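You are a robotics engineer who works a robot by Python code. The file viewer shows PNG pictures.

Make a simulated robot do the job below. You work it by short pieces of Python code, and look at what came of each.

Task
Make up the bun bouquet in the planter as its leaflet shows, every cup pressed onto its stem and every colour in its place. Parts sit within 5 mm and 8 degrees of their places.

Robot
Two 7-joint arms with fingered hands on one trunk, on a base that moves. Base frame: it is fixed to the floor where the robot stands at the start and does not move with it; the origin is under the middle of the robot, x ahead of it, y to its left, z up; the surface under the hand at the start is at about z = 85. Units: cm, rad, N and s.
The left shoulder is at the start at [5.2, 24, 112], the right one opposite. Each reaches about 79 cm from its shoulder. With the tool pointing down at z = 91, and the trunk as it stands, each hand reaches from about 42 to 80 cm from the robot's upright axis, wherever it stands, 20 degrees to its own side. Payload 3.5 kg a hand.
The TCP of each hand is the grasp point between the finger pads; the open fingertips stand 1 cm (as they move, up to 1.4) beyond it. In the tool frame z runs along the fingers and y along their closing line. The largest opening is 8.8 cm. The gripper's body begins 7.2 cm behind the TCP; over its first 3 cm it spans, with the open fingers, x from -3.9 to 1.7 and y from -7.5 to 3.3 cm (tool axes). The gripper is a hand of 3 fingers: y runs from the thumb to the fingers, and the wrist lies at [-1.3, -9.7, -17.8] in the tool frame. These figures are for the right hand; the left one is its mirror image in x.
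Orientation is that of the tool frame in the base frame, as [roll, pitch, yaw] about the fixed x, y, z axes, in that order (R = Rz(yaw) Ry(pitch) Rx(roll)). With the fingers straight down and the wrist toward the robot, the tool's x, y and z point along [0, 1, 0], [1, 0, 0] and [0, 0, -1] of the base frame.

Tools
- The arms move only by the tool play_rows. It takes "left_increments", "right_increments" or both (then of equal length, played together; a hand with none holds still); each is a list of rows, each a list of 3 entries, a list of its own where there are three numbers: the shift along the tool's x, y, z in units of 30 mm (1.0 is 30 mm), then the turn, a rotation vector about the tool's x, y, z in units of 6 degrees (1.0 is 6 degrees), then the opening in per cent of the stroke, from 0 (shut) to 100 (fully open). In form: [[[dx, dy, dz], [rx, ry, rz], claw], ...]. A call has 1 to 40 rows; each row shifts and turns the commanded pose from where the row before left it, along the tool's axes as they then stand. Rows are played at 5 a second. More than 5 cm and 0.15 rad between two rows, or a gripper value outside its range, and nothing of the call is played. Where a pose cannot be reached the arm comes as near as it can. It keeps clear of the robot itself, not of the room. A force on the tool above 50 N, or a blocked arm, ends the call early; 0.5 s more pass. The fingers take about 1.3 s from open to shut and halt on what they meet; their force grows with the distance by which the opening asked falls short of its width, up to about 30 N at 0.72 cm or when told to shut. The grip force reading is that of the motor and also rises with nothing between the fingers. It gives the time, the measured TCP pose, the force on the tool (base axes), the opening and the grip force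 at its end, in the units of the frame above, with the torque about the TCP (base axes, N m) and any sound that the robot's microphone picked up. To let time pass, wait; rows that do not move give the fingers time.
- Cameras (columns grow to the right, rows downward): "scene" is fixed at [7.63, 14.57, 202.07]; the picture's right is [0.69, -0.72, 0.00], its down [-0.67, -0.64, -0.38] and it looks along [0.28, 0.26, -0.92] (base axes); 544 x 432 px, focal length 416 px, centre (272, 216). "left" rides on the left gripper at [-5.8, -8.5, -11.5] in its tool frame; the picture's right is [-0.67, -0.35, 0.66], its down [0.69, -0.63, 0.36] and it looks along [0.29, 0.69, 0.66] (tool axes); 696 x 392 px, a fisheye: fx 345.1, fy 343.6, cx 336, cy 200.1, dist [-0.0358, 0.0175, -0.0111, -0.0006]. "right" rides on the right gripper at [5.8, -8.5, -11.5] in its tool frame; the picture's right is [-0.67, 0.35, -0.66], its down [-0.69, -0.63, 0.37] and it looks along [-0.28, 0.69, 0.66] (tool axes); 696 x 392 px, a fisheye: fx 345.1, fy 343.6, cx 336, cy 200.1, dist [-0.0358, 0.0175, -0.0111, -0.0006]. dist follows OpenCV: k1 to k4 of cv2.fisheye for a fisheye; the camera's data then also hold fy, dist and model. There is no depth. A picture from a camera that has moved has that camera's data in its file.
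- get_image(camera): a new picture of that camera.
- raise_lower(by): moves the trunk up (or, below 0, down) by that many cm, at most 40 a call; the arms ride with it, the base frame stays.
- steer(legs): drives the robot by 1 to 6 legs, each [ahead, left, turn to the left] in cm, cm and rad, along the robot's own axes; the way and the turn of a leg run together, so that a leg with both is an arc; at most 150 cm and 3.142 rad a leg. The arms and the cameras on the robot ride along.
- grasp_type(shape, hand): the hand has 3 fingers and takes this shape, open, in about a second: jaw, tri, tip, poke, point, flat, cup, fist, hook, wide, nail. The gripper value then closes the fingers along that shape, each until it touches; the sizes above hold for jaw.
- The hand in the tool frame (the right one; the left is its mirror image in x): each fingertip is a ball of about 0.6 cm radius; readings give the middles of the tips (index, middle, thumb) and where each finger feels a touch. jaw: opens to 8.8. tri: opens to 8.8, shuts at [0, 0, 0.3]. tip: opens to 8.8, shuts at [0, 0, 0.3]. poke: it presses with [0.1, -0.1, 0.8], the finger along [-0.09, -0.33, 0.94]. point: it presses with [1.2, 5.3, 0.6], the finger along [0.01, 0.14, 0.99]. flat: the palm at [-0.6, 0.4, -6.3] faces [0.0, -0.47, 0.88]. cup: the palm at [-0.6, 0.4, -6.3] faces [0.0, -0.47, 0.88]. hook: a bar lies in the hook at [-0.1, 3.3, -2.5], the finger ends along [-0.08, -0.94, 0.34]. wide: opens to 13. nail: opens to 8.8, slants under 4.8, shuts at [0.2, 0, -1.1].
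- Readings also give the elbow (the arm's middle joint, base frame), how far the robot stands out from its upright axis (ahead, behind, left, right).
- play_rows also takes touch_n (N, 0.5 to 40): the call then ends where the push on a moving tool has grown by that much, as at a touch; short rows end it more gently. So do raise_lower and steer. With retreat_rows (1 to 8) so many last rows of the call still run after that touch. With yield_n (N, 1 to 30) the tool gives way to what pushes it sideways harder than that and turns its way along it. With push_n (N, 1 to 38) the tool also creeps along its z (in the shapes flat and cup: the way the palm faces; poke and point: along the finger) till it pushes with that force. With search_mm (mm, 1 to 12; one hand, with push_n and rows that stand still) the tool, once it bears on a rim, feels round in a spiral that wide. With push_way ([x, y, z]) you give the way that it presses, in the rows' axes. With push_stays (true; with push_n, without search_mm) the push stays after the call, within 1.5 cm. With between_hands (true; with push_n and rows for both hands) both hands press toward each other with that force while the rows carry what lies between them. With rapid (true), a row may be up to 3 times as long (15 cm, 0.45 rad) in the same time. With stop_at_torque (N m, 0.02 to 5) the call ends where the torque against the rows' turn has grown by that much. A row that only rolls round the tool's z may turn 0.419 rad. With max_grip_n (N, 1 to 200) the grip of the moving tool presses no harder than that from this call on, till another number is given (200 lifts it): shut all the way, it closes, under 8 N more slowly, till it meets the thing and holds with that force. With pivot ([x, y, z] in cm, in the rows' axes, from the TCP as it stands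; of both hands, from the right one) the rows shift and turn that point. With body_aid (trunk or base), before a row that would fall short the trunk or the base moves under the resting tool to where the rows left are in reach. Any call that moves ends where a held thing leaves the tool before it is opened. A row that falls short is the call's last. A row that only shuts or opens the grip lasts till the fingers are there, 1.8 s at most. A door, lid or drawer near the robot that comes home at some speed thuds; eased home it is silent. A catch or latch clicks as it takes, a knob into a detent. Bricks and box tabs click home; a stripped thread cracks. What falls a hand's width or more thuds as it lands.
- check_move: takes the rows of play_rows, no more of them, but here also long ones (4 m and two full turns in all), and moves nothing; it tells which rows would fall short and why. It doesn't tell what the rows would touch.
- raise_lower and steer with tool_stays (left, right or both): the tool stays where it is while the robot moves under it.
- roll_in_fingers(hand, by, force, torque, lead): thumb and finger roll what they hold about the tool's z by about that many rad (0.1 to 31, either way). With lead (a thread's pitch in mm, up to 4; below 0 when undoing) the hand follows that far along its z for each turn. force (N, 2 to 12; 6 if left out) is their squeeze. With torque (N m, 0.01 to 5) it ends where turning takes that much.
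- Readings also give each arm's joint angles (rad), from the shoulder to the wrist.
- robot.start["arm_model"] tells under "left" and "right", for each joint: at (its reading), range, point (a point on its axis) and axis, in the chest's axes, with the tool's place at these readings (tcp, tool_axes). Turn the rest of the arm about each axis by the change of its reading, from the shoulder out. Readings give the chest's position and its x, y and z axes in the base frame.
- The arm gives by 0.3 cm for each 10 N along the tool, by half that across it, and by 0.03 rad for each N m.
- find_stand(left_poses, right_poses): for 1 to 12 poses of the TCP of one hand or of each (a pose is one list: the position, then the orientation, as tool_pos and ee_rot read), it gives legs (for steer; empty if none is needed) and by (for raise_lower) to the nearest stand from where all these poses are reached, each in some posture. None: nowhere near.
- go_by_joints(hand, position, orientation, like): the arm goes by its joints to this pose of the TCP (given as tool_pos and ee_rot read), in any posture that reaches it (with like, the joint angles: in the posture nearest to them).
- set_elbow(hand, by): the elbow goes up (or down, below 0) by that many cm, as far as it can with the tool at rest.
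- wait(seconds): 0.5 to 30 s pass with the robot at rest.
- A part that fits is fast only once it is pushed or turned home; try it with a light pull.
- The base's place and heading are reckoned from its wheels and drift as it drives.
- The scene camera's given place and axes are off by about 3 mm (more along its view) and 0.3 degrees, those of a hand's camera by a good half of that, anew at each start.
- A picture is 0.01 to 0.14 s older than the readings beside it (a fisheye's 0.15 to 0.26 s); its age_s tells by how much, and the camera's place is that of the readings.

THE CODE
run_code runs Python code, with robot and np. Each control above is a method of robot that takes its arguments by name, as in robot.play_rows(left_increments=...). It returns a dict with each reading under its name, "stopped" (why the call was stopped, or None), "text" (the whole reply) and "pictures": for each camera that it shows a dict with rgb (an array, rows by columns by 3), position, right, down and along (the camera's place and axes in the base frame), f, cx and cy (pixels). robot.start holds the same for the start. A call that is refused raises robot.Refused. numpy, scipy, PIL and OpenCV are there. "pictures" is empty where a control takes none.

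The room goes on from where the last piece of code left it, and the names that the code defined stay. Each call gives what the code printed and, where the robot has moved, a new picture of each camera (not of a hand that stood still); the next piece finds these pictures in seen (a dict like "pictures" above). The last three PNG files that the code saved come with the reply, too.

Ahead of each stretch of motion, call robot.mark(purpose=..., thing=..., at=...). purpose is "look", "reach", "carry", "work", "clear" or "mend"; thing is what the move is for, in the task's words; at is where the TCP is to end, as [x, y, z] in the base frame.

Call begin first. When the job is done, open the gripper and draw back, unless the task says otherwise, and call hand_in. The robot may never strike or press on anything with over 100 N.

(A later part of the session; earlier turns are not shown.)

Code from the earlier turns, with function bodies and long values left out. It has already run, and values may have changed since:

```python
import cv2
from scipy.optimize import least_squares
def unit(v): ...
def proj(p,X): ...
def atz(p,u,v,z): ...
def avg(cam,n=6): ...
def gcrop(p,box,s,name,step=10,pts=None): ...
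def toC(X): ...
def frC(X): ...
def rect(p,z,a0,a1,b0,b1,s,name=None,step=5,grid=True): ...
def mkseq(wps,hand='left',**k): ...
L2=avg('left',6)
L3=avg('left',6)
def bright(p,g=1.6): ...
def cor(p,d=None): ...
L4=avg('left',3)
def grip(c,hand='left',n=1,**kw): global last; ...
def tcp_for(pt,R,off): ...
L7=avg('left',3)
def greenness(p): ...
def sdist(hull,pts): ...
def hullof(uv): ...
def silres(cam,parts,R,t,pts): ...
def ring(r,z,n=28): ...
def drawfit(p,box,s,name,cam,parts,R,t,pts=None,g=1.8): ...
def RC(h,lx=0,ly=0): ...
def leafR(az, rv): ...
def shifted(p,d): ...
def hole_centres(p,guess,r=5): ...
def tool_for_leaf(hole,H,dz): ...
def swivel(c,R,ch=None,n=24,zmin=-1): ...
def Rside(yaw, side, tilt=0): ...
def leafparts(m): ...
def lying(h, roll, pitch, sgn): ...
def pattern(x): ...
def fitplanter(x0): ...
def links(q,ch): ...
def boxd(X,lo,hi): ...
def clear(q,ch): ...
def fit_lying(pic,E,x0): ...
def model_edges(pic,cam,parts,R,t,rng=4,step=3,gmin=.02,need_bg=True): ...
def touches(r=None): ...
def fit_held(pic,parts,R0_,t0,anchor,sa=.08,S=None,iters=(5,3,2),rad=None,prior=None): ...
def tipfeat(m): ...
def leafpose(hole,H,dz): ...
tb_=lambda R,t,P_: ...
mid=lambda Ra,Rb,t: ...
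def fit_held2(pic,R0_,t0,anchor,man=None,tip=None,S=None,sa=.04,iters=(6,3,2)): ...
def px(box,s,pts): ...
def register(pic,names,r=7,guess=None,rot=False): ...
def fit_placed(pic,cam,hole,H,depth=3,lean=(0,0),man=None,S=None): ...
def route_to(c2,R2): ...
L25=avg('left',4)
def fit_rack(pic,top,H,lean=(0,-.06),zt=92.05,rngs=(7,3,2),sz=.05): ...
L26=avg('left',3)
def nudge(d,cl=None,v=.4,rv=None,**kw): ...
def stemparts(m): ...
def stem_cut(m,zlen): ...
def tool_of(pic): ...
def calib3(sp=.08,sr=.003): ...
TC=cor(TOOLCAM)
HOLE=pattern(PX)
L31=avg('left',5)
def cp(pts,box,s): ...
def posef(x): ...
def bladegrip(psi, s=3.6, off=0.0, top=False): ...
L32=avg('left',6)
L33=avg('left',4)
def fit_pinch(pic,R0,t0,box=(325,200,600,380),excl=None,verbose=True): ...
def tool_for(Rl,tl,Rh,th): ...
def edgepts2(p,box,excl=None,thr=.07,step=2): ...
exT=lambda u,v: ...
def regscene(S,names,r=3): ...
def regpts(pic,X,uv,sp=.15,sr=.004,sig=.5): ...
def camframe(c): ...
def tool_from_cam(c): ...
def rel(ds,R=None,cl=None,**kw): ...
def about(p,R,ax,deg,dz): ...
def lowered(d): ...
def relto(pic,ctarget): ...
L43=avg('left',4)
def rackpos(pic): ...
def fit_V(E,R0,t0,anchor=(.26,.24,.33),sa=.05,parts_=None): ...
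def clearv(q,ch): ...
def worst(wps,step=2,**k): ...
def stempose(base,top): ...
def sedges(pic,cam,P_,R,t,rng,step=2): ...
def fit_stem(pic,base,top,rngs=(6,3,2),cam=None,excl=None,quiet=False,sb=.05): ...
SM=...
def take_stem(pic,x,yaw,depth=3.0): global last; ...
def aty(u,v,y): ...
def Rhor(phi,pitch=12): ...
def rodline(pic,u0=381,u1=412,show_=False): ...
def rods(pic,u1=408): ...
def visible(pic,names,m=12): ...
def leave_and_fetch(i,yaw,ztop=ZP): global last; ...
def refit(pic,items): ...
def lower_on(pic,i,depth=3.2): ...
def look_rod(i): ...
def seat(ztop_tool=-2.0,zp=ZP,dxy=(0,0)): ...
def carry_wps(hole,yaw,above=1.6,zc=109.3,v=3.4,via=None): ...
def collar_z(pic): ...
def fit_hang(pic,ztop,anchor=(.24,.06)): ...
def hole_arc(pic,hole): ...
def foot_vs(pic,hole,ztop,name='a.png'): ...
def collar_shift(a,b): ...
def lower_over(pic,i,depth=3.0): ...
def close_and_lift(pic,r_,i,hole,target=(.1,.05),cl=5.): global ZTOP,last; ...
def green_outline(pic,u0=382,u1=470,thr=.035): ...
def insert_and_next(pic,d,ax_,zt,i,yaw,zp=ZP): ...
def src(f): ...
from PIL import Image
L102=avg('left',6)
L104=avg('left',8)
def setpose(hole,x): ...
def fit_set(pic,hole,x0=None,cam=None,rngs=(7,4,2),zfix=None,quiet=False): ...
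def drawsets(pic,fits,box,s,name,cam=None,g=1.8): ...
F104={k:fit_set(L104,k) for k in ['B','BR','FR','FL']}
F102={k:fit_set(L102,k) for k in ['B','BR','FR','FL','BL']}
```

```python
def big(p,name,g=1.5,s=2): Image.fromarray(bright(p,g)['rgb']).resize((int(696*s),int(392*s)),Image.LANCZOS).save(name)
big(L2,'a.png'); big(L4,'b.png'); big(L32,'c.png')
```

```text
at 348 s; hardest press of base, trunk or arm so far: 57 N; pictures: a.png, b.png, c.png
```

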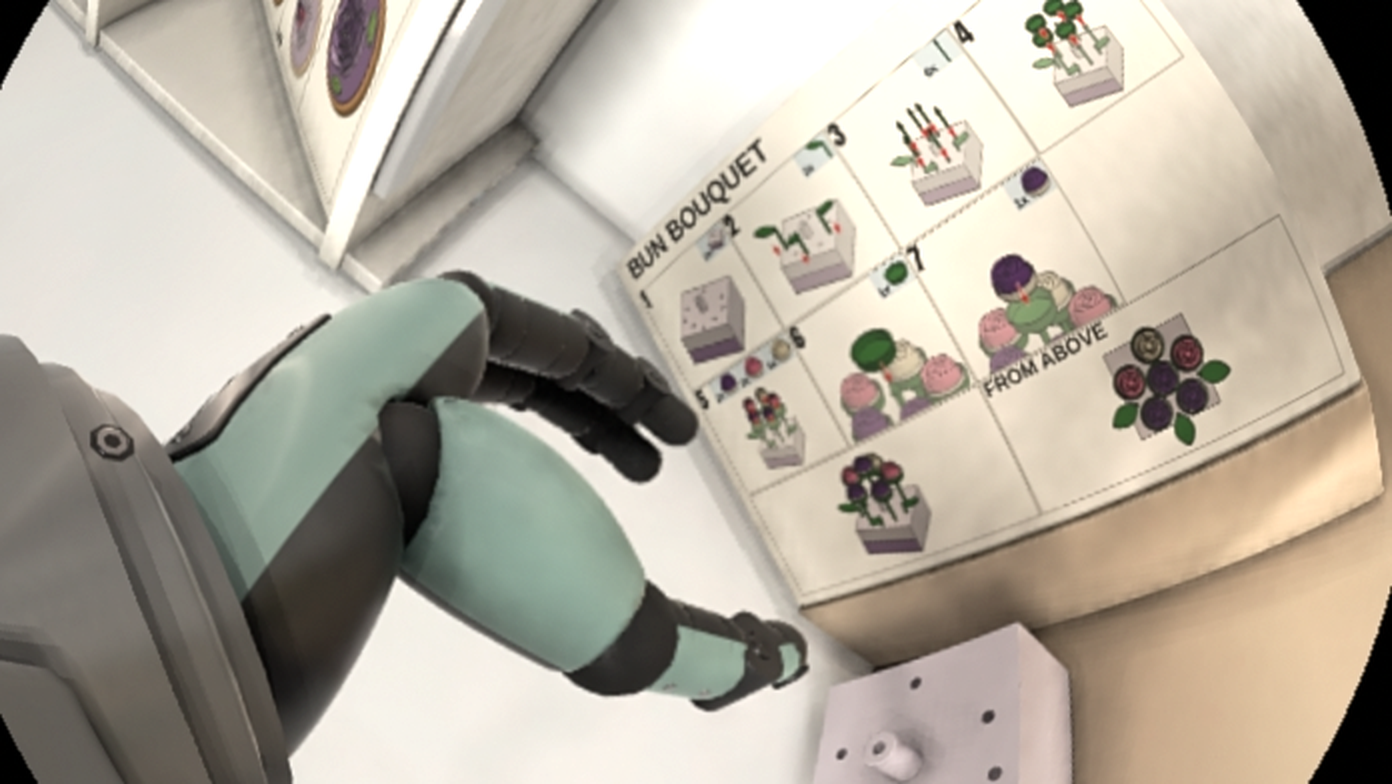

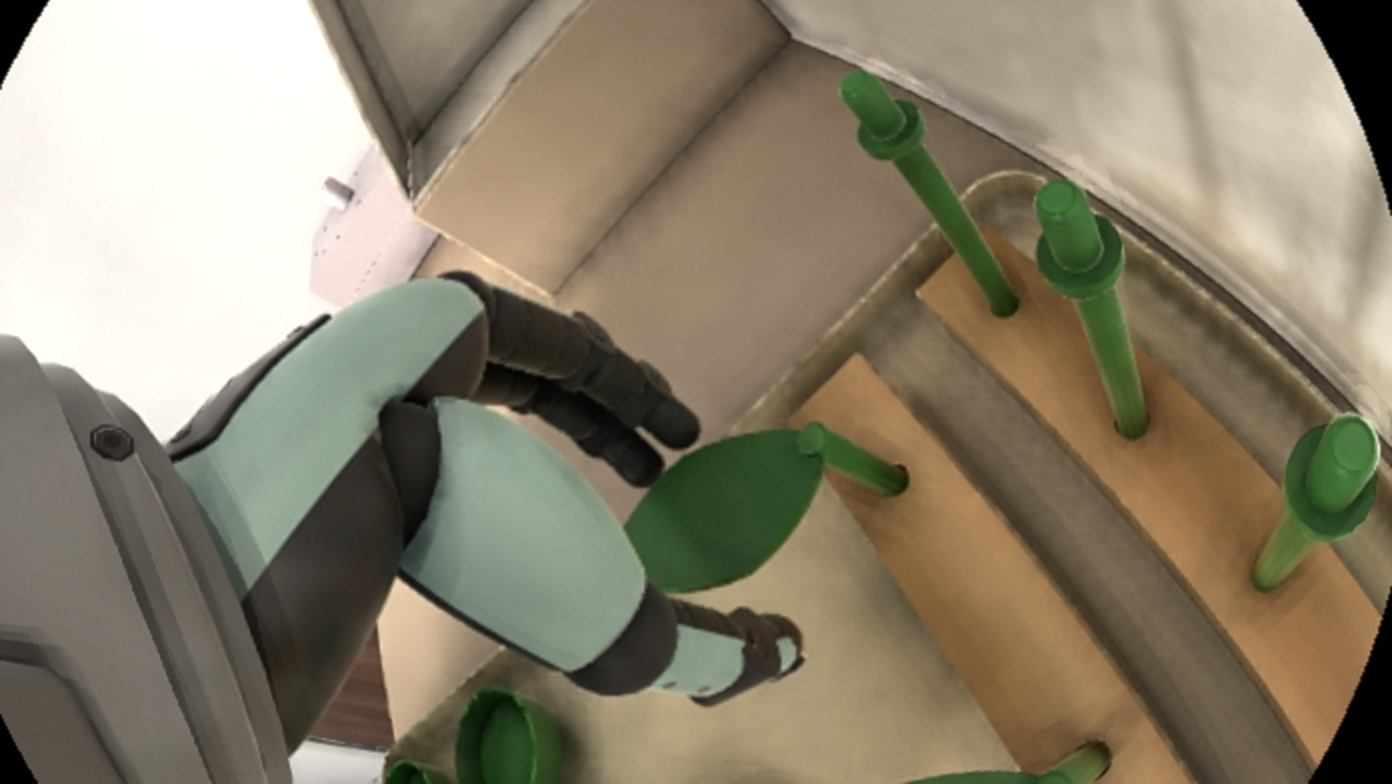

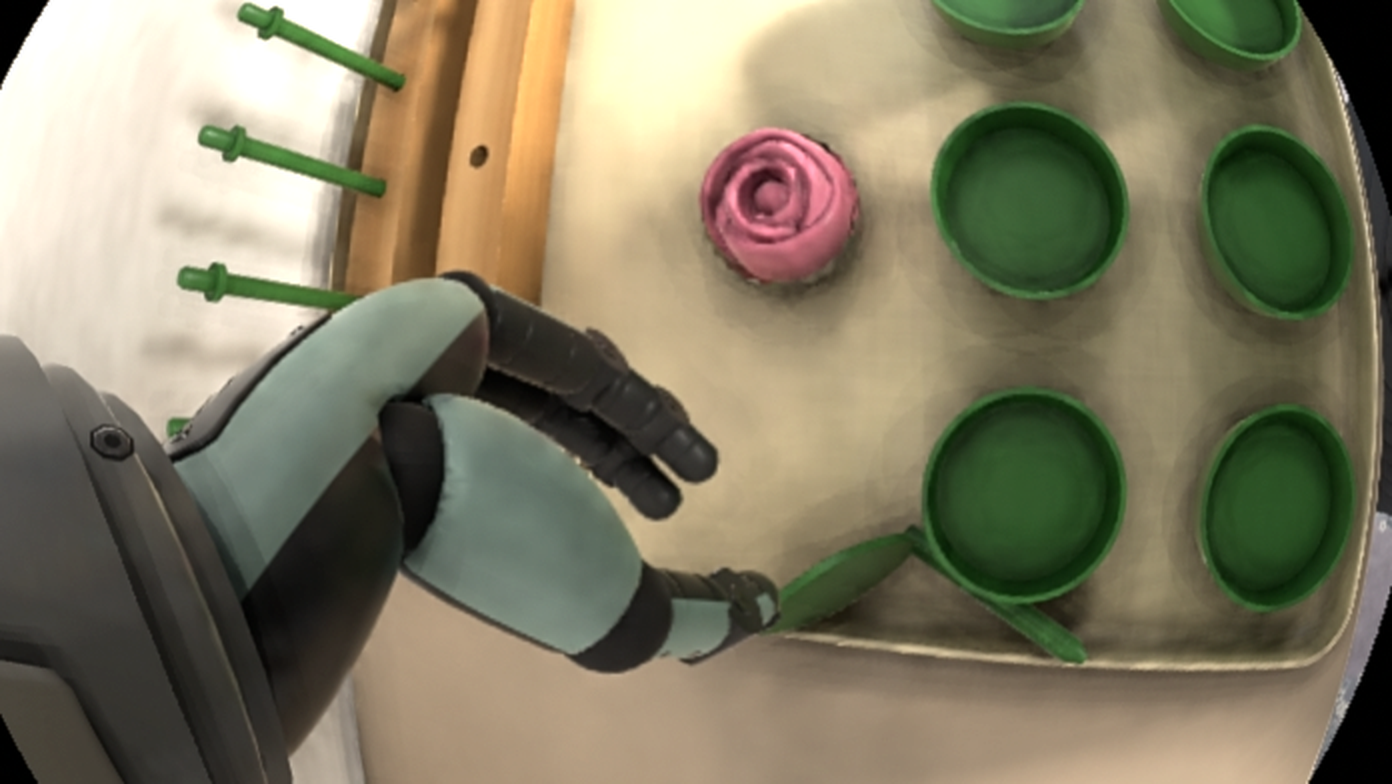

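```python
gcrop(bright(L2,1.5),(400,110,570,230),7,'a.png'); big(L33,'b.png'); big(L31,'c.png')
```

```text
at 348 s; hardest press of base, trunk or arm so far: 57 N; pictures: a.png, b.png, c.png
```

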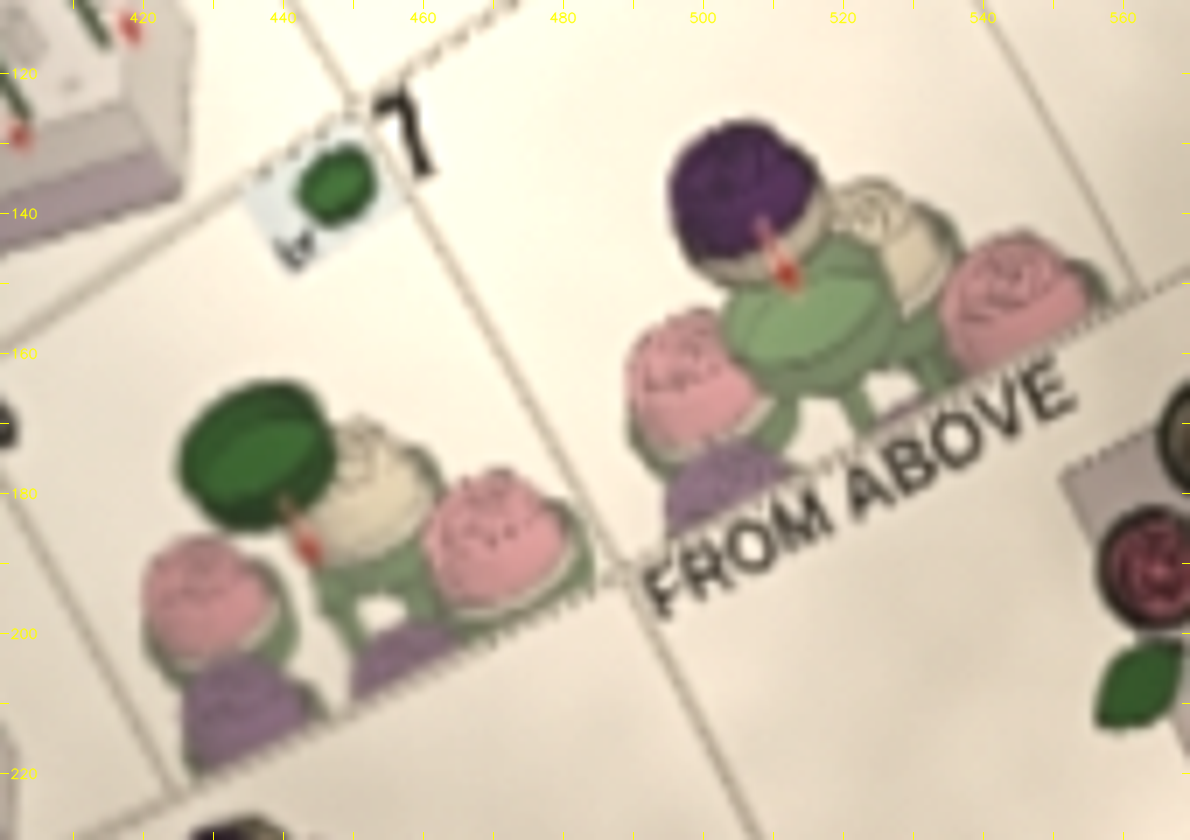

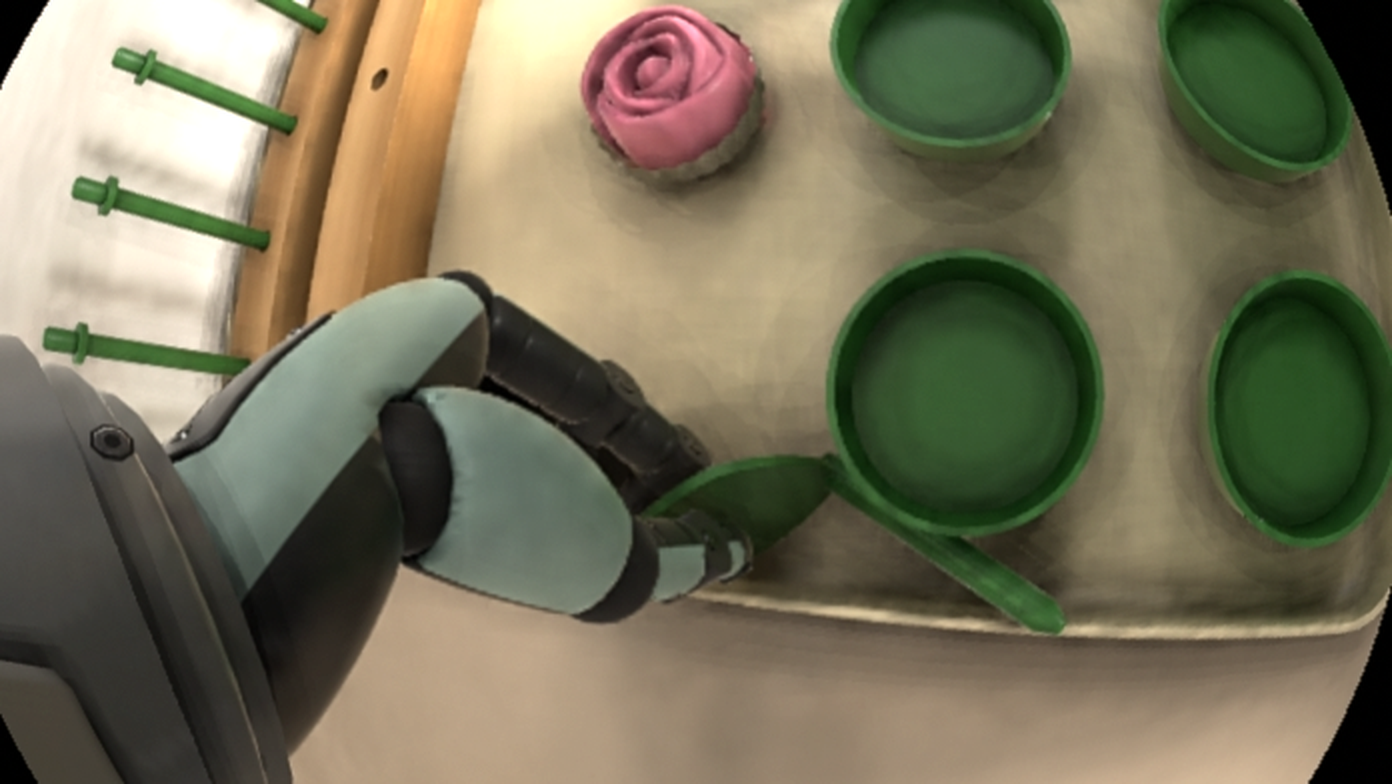

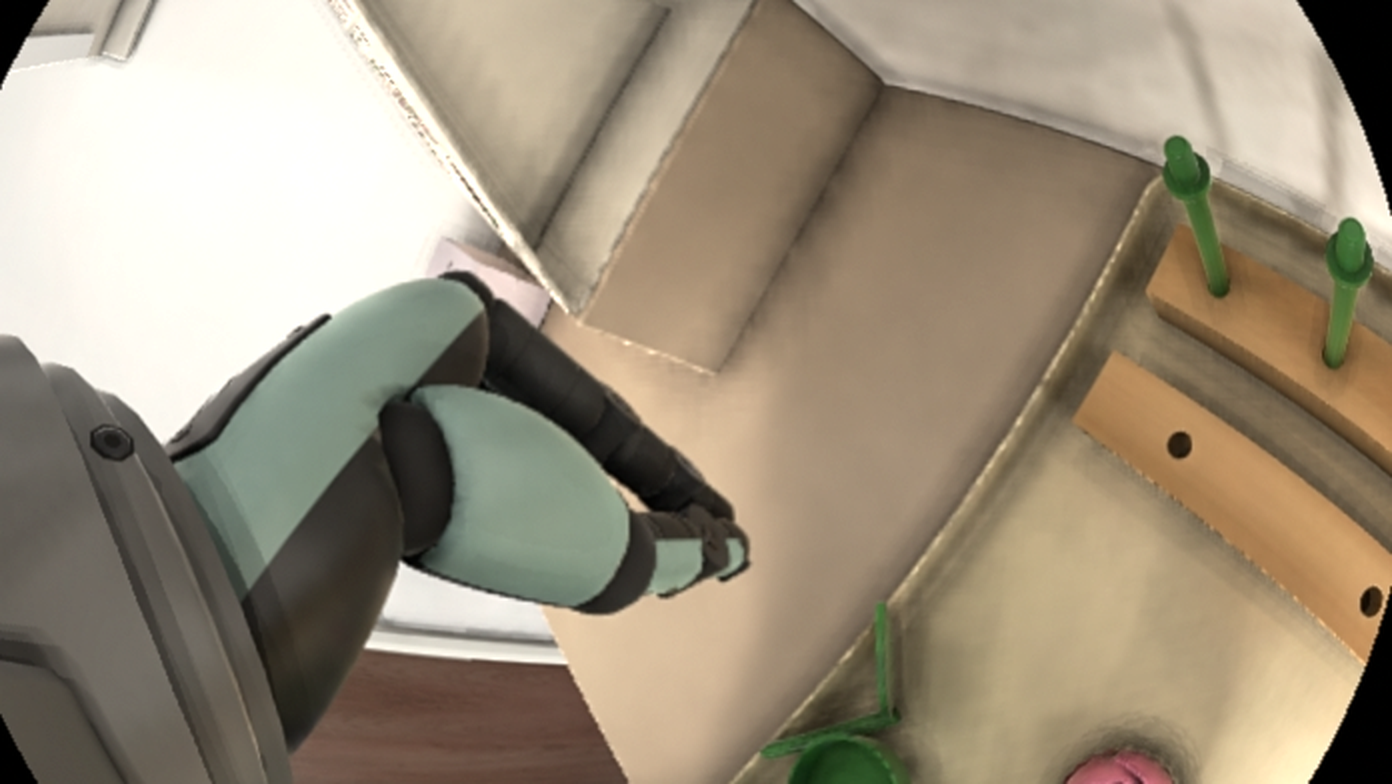

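```python
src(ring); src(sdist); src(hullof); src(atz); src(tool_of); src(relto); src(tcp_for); print(TC.keys())
gcrop(bright(L33,2.0),(400,0,696,280),4,'a.png'); gcrop(bright(L32,2.0),(450,0,696,320),3.5,'b.png')
```

```text
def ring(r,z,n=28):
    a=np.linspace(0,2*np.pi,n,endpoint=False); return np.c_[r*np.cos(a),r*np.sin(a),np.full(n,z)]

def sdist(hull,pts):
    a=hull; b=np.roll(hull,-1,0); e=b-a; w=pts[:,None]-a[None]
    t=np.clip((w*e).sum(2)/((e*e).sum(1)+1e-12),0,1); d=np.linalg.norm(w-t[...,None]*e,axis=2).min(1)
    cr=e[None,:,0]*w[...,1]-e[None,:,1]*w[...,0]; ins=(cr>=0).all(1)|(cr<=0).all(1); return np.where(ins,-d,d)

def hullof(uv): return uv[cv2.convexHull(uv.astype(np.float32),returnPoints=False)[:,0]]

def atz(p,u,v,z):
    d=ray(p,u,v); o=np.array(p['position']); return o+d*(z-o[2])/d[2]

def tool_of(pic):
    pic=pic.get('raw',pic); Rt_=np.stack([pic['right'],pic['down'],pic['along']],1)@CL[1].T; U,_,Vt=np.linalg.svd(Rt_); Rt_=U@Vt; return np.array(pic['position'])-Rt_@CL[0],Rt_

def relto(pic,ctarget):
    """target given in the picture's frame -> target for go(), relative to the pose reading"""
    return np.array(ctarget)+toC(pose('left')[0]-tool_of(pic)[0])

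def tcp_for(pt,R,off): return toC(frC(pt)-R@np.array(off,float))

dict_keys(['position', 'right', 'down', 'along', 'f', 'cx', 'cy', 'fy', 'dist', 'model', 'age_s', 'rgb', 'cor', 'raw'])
at 348 s; hardest press of base, trunk or arm so far: 57 N; pictures: a.png, b.png
```

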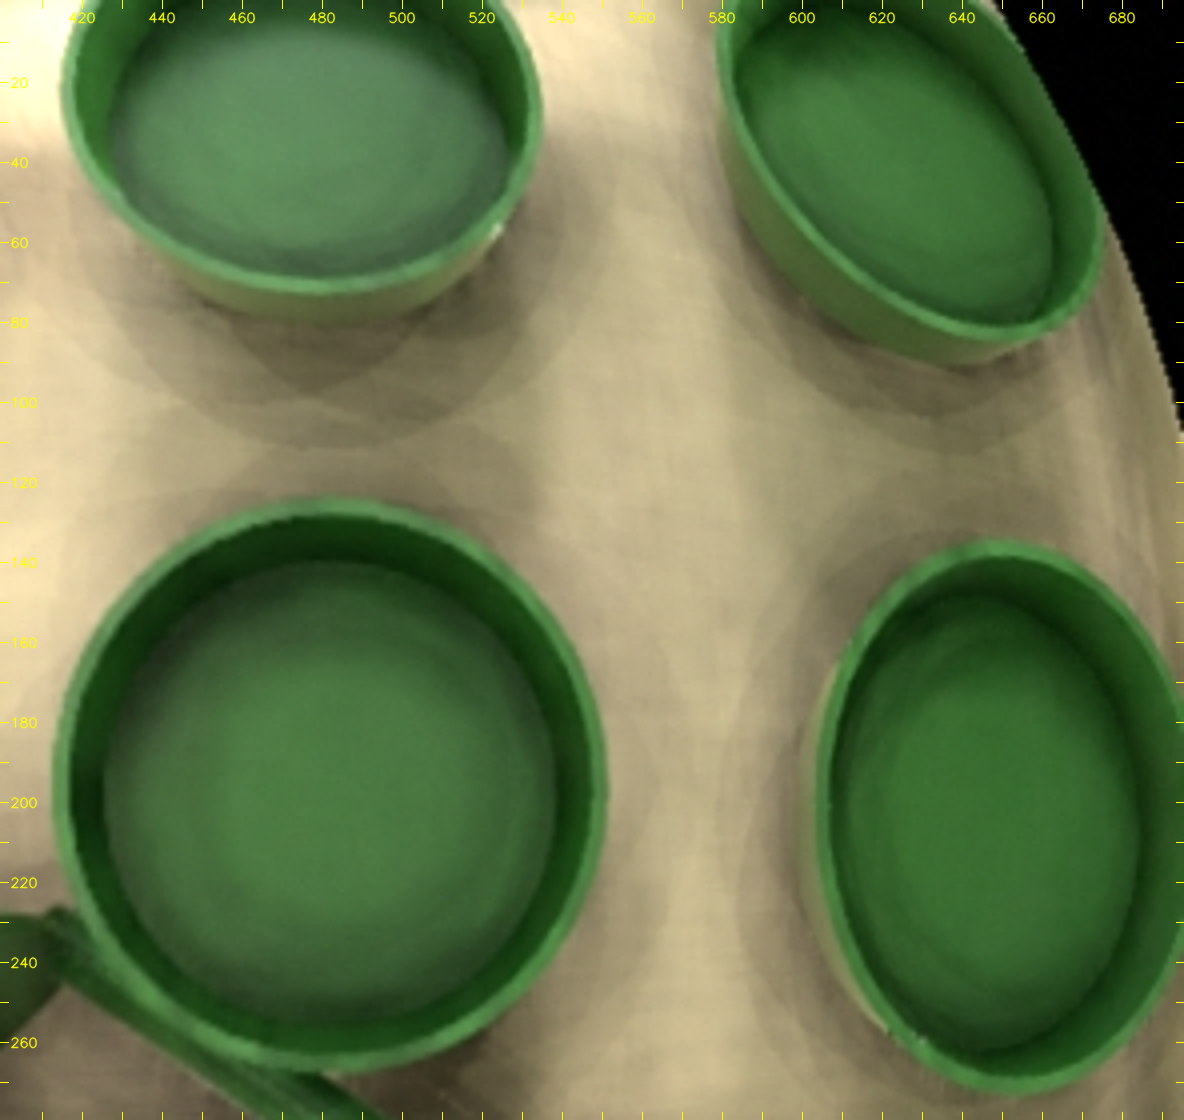

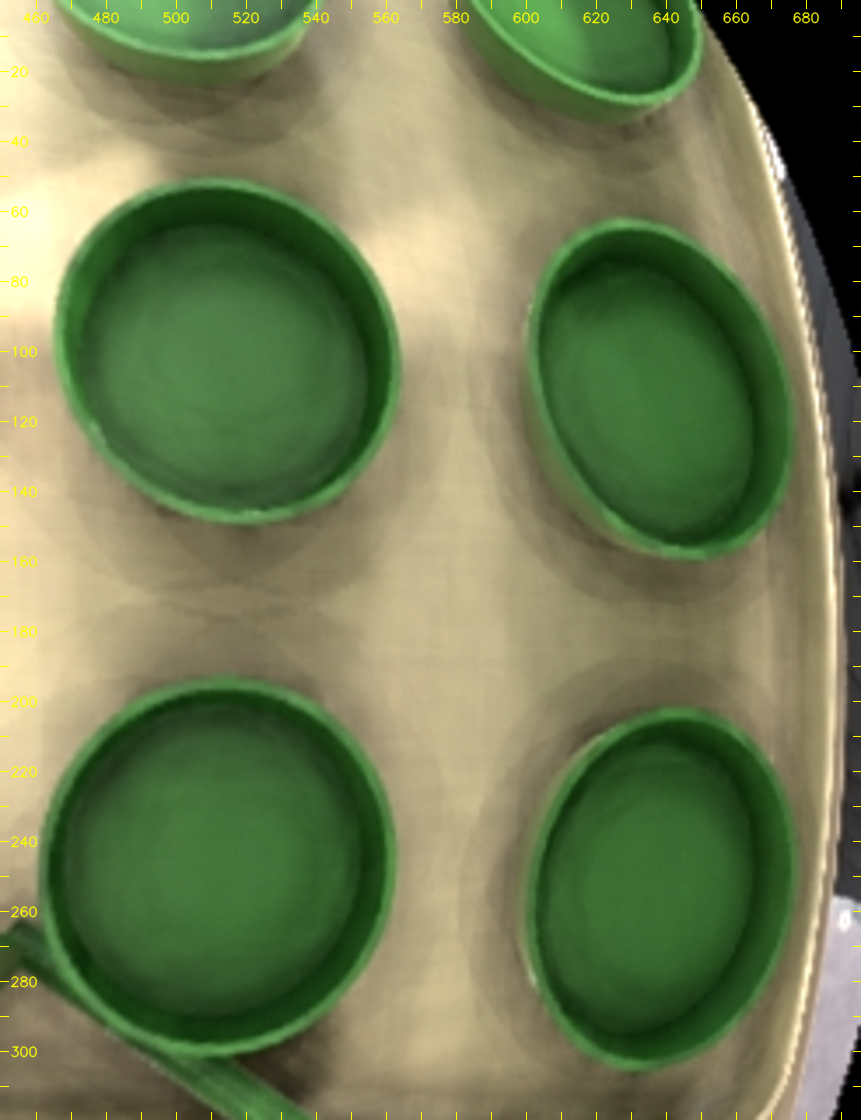

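```python
def cupparts(m): return [np.vstack([ring(m[0],0,64),ring(m[1],-m[2],64)])]
I3=np.eye(3)
c32,c33=cor(L32),cor(L33)
seeds={'A':[(c32,L32,(512,247)),(c33,L33,(482,196))],'B':[(c32,L32,(515,100)),(c33,L33,(476,16))],'D':[(c32,L32,(639,253)),(c33,L33,(654,203))],'E':[(c32,L32,(639,110)),(c33,L33,(628,28))]}
xs={k:toC(atz(v[0][0],*v[0][2],88.2))[:2] for k,v in seeds.items()}; print(xs)
x=np.r_[2.7,2.5,1.5,88.2,np.concatenate([xs[k] for k in 'ABDE']),0,0,0]
for rng in (8,4,2):
    Es={}
    for j,k in enumerate('ABDE'):
        for n,(c_,p_,_) in enumerate(seeds[k]):
            Es[k,n]=sedges(p_,c_,cupparts(x[:3]),I3,frC(np.r_[x[4+2*j:6+2*j],x[3]])+n*x[12:],rng,3)
    def f(x):
        r=[x[12:]/.02]
        for j,k in enumerate('ABDE'):
            for n,(c_,p_,_) in enumerate(seeds[k]):
                if len(Es[k,n]): r.append(silres(c_,cupparts(x[:3]),I3,frC(np.r_[x[4+2*j:6+2*j],x[3]])+n*x[12:],Es[k,n])/.5)
        return np.concatenate(r)
    s=least_squares(f,x,loss='soft_l1'); x=s.x; print(x,np.sqrt(np.mean(s.fun**2)),len(s.fun))
xc=x
tA=frC(np.r_[x[4:6],x[3]])+x[12:]; tD=frC(np.r_[x[8:10],x[3]])+x[12:]; tB=frC(np.r_[x[6:8],x[3]])+x[12:]
fl=[(tA,np.array([(425.5,197),(538.3,197),(480,139.7),(483,255)])),(tD,np.array([(684.5,203),(642,147.8),(675,170),(680,235)])),(tB,np.array([(426.5,35),(527,40),(500,4)]))]
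s=least_squares(lambda y:np.concatenate([silres(c33,[ring(y[0],-y[1],64)],I3,t,p_) for t,p_ in fl]),[2.4,1.3]); print('floor',s.x,s.fun)
s=least_squares(lambda y:silres(c33,[ring(y[0],0,64)],I3,tA,np.array([(416.8,197),(547.6,197),(482,128.2),(483,263.7)])),[2.5]); print('inner rim',s.x,s.fun)
```

```text
{'A': array([52.33, 15.42]), 'B': array([52.22,  7.72]), 'D': array([44.55, 15.52]), 'E': array([44.45,  7.77])}
[ 2.84  2.11  2.29 88.1  52.28 15.5  52.19  7.54 44.29 15.61 44.2   7.64  0.16  0.08 -0.  ] 1.0065418453664556 230
[ 2.84  2.14  2.24 88.09 52.28 15.51 52.18  7.54 44.28 15.62 44.2   7.64  0.17  0.07 -0.  ] 0.9929067254302585 245
[ 2.84  2.01  2.46 88.1  52.28 15.5  52.19  7.54 44.29 15.61 44.21  7.64  0.16  0.07 -0.  ] 0.9520707564408603 354
floor [2.49 1.15] [ 0.02 -0.23 -0.05 -1.41  0.68  1.07  0.94  1.45  0.07  0.79 -3.23]
inner rim [2.67] [-0.28  0.03 -0.28  0.5 ]
at 348 s; hardest press of base, trunk or arm so far: 57 N; pictures: none, as the robot has not moved
```

```python
cups0=[(52.3,15.5),(52.2,7.5),(52.1,-.5),(44.3,15.6),(44.2,7.6),(44.1,-.4)]
out=[]
for i in range(0,105):
    p=globals().get('L%d'%i)
    if not(isinstance(p,dict) and 'rgb' in p): continue
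    for c in cups0:
        X=frC([c[0],c[1]+(1.5 if i>50 else 0),87]); v=X-np.array(p['position'])
        if v@np.array(p['along'])<=0: continue
        uv=proj(cor(p),X)
        if 30<uv[0]<670 and 15<uv[1]<380: out.append((np.degrees(np.arcsin(-v[2]/np.linalg.norm(v))),np.linalg.norm(v),i,c,uv))
for o in sorted(out,key=lambda o:o[0])[:30]: print('%.0f %.0f'%o[:2],o[2:])
Rr=avg('right',6); big(Rr,'c.png')
```

```text
18 44 (47, (44.3, 15.6), array([147.64, 319.64]))
19 45 (46, (44.3, 15.6), array([152.95, 318.38]))
19 45 (44, (44.3, 15.6), array([155.77, 320.91]))
19 44 (48, (44.3, 15.6), array([154.89, 325.37]))
19 44 (50, (44.3, 15.6), array([154.62, 327.86]))
19 44 (49, (44.3, 15.6), array([154.58, 327.88]))
19 45 (45, (44.3, 15.6), array([156.28, 316.44]))
20 45 (43, (44.3, 15.6), array([158.44, 321.28]))
20 41 (29, (44.3, 15.6), array([205.02, 355.56]))
20 41 (26, (44.3, 15.6), array([204.84, 356.21]))
20 41 (28, (44.3, 15.6), array([206.32, 354.92]))
20 39 (47, (44.2, 7.6), array([156.25, 374.44]))
20 41 (27, (44.3, 15.6), array([208.6 , 355.92]))
21 39 (47, (52.3, 15.5), array([171.69, 275.02]))
21 40 (46, (44.2, 7.6), array([162.14, 371.91]))
22 40 (46, (52.3, 15.5), array([177.37, 274.19]))
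22 40 (44, (44.2, 7.6), array([165.52, 374.57]))
22 40 (45, (44.2, 7.6), array([165.91, 369.32]))
22 40 (45, (52.3, 15.5), array([180.72, 272.3 ]))
22 40 (44, (52.3, 15.5), array([180.17, 277.03]))
22 39 (48, (52.3, 15.5), array([179.49, 281.32]))
22 39 (50, (52.3, 15.5), array([178.96, 284.09]))
22 39 (49, (52.3, 15.5), array([178.94, 284.11]))
22 40 (43, (44.2, 7.6), array([168.62, 374.5 ]))
22 40 (43, (52.3, 15.5), array([182.88, 277.67]))
24 35 (26, (52.3, 15.5), array([228.15, 317.92]))
24 35 (29, (52.3, 15.5), array([228.52, 316.8 ]))
24 35 (28, (52.3, 15.5), array([230.04, 316.37]))
24 34 (47, (52.2, 7.5), array([182.79, 331.67]))
24 35 (27, (52.3, 15.5), array([232.73, 317.09]))
at 348 s; hardest press of base, trunk or arm so far: 57 N; pictures: c.png
```

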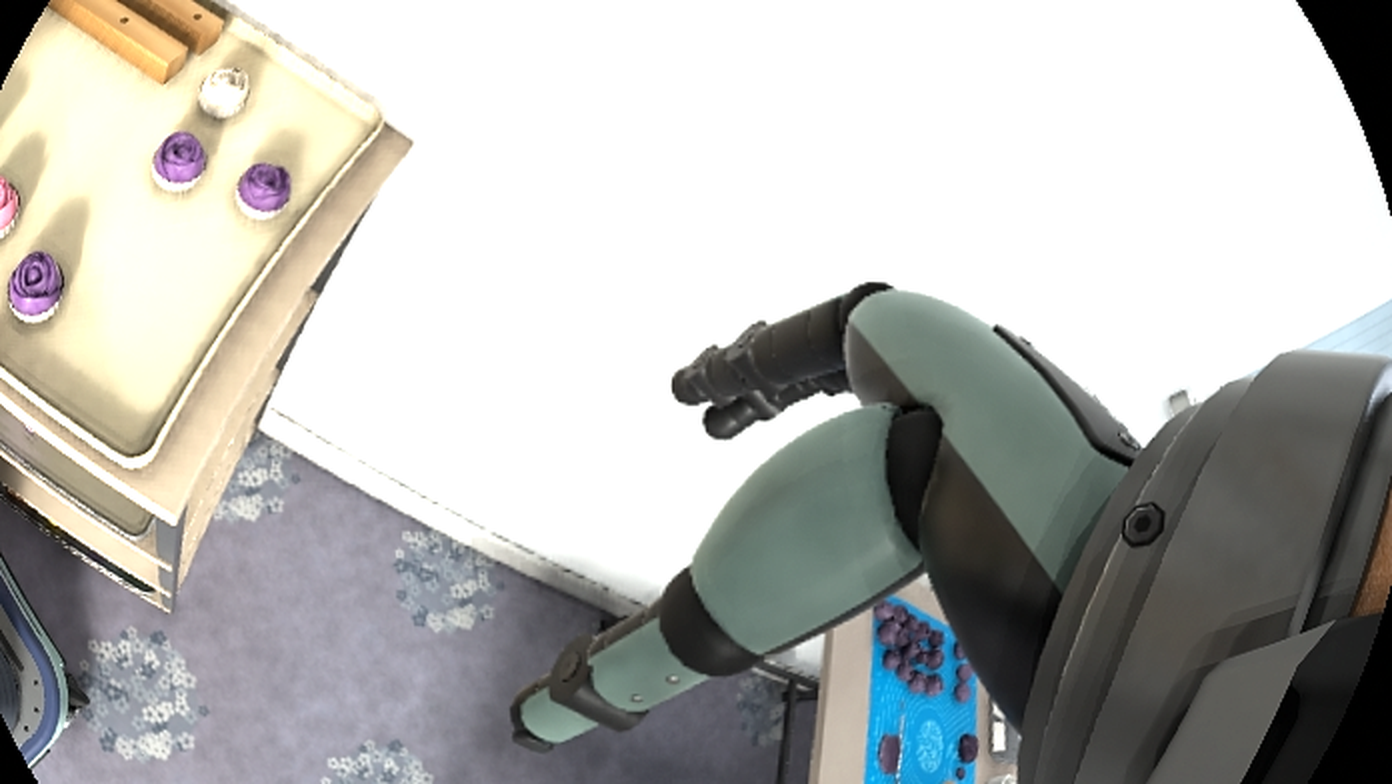

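```python
ims=[]
for p,box in [(L7,(180,300,340,392)),(L26,(180,300,340,392)),(L4,(180,300,340,392)),(L43,(120,300,280,392))]:
    gcrop(bright(p,2.2),box,4,'t.png'); ims.append(np.array(Image.open('t.png')))
Image.fromarray(np.vstack([np.hstack(ims[:2]),np.hstack(ims[2:])])).save('a.png')
big(L3,'b.png'); big(L25,'c.png')
```

```text
at 348 s; hardest press of base, trunk or arm so far: 57 N; pictures: a.png, b.png, c.png
```

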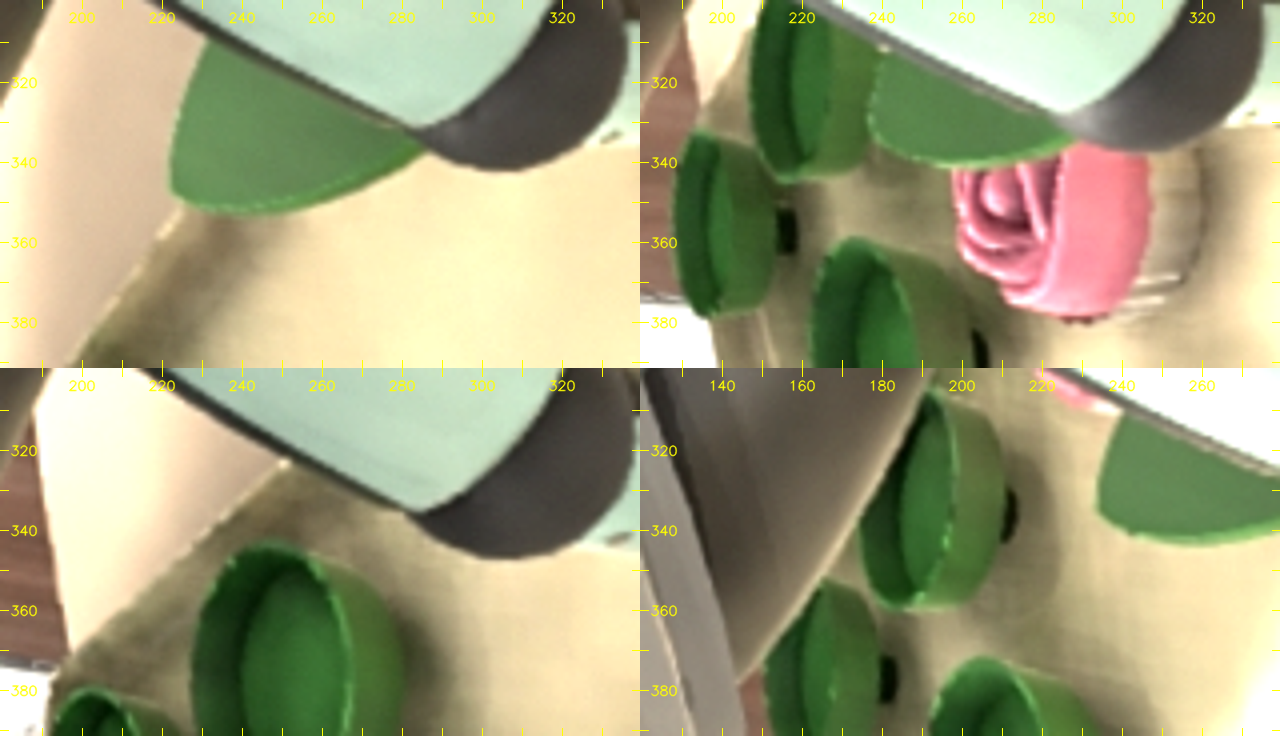

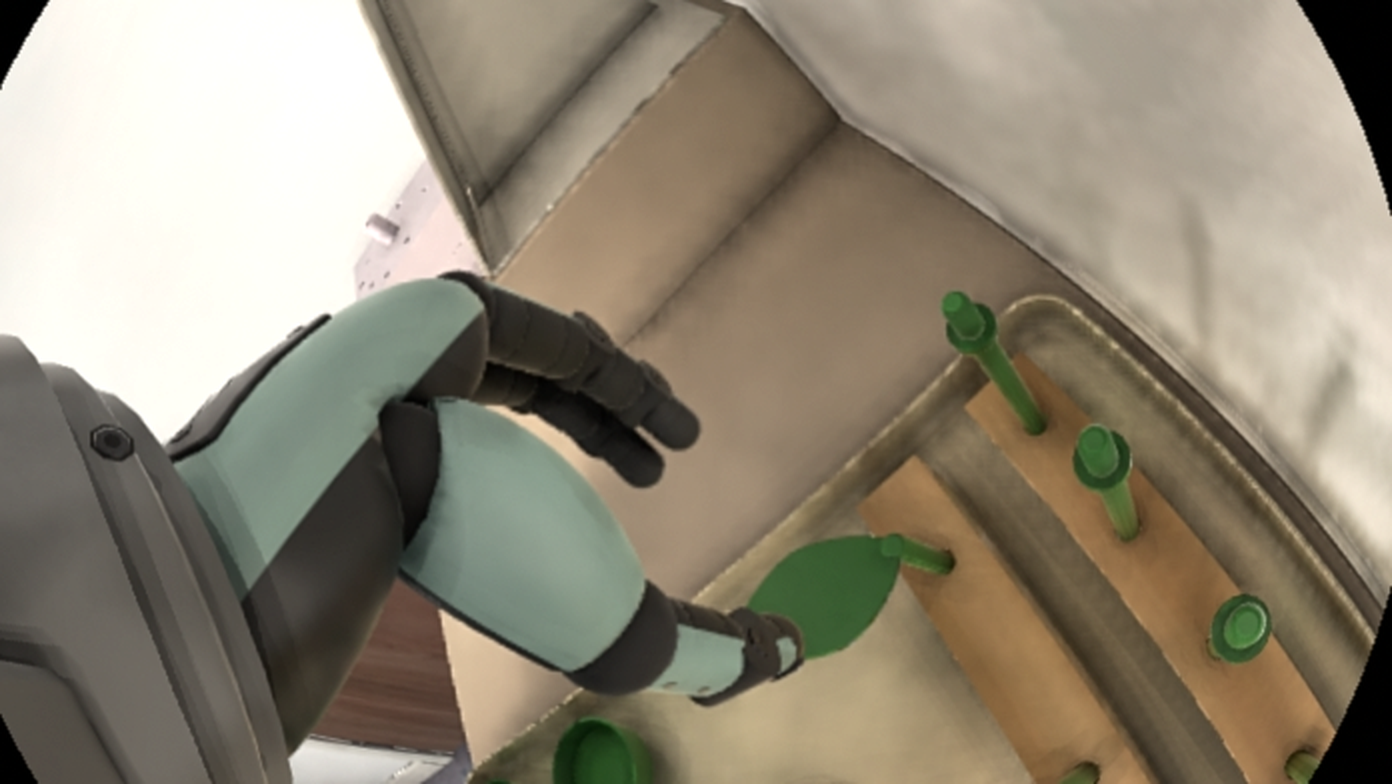

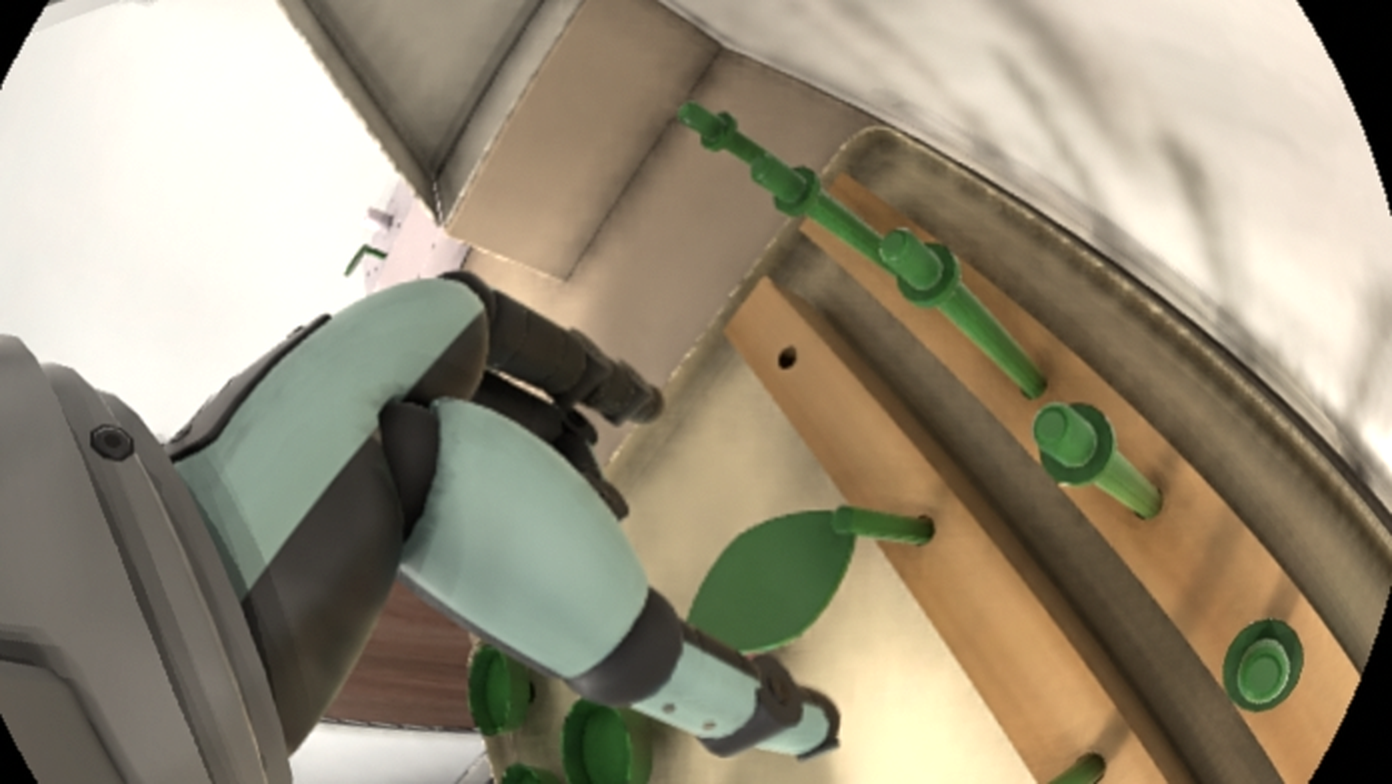

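```python
def cupfull(m): return [np.vstack([ring(m[0],0,64),ring(m[1],-m[2],64)]),np.vstack([ring(m[3],-m[2],32),ring(m[3],-m[4],32)])]
def drawrings(p,box,s,name,cam,items,g=2.0,pts=None):
    gcrop(bright(p,g),box,s,name,pts=pts); im=np.array(Image.open(name))
    for X in items:
        cv2.polylines(im,[np.round((proj(cam,X)+.5-box[:2])*s).astype(np.int32)],True,(0,255,255),1,cv2.LINE_AA)
    Image.fromarray(im).save(name)
CU=[2.82,2.6,1.45,.7,2.8]
def cuprings(t,m=None,R=I3):
    m=CU if m is None else m
    return [t+r@R.T for r in [ring(m[0],0,64),ring(m[1],-m[2],64),ring(m[3],-m[4],32)]]
for p,box,nm in [(L26,(180,320,260,392),'a.png'),(L43,(140,300,230,392),'b.png')]:
    drawrings(p,box,11,nm,cor(p),sum([cuprings(frC([c[0],c[1],88.1])) for c in cups0],[]))
drawrings(L33,(400,0,696,280),4,'c.png',c33,sum([cuprings(t) for t in (tA,tB,tD,frC(np.r_[xc[10:12],xc[3]])+xc[12:])],[]))
```

```text
at 348 s; hardest press of base, trunk or arm so far: 57 N; pictures: a.png, b.png, c.png
```

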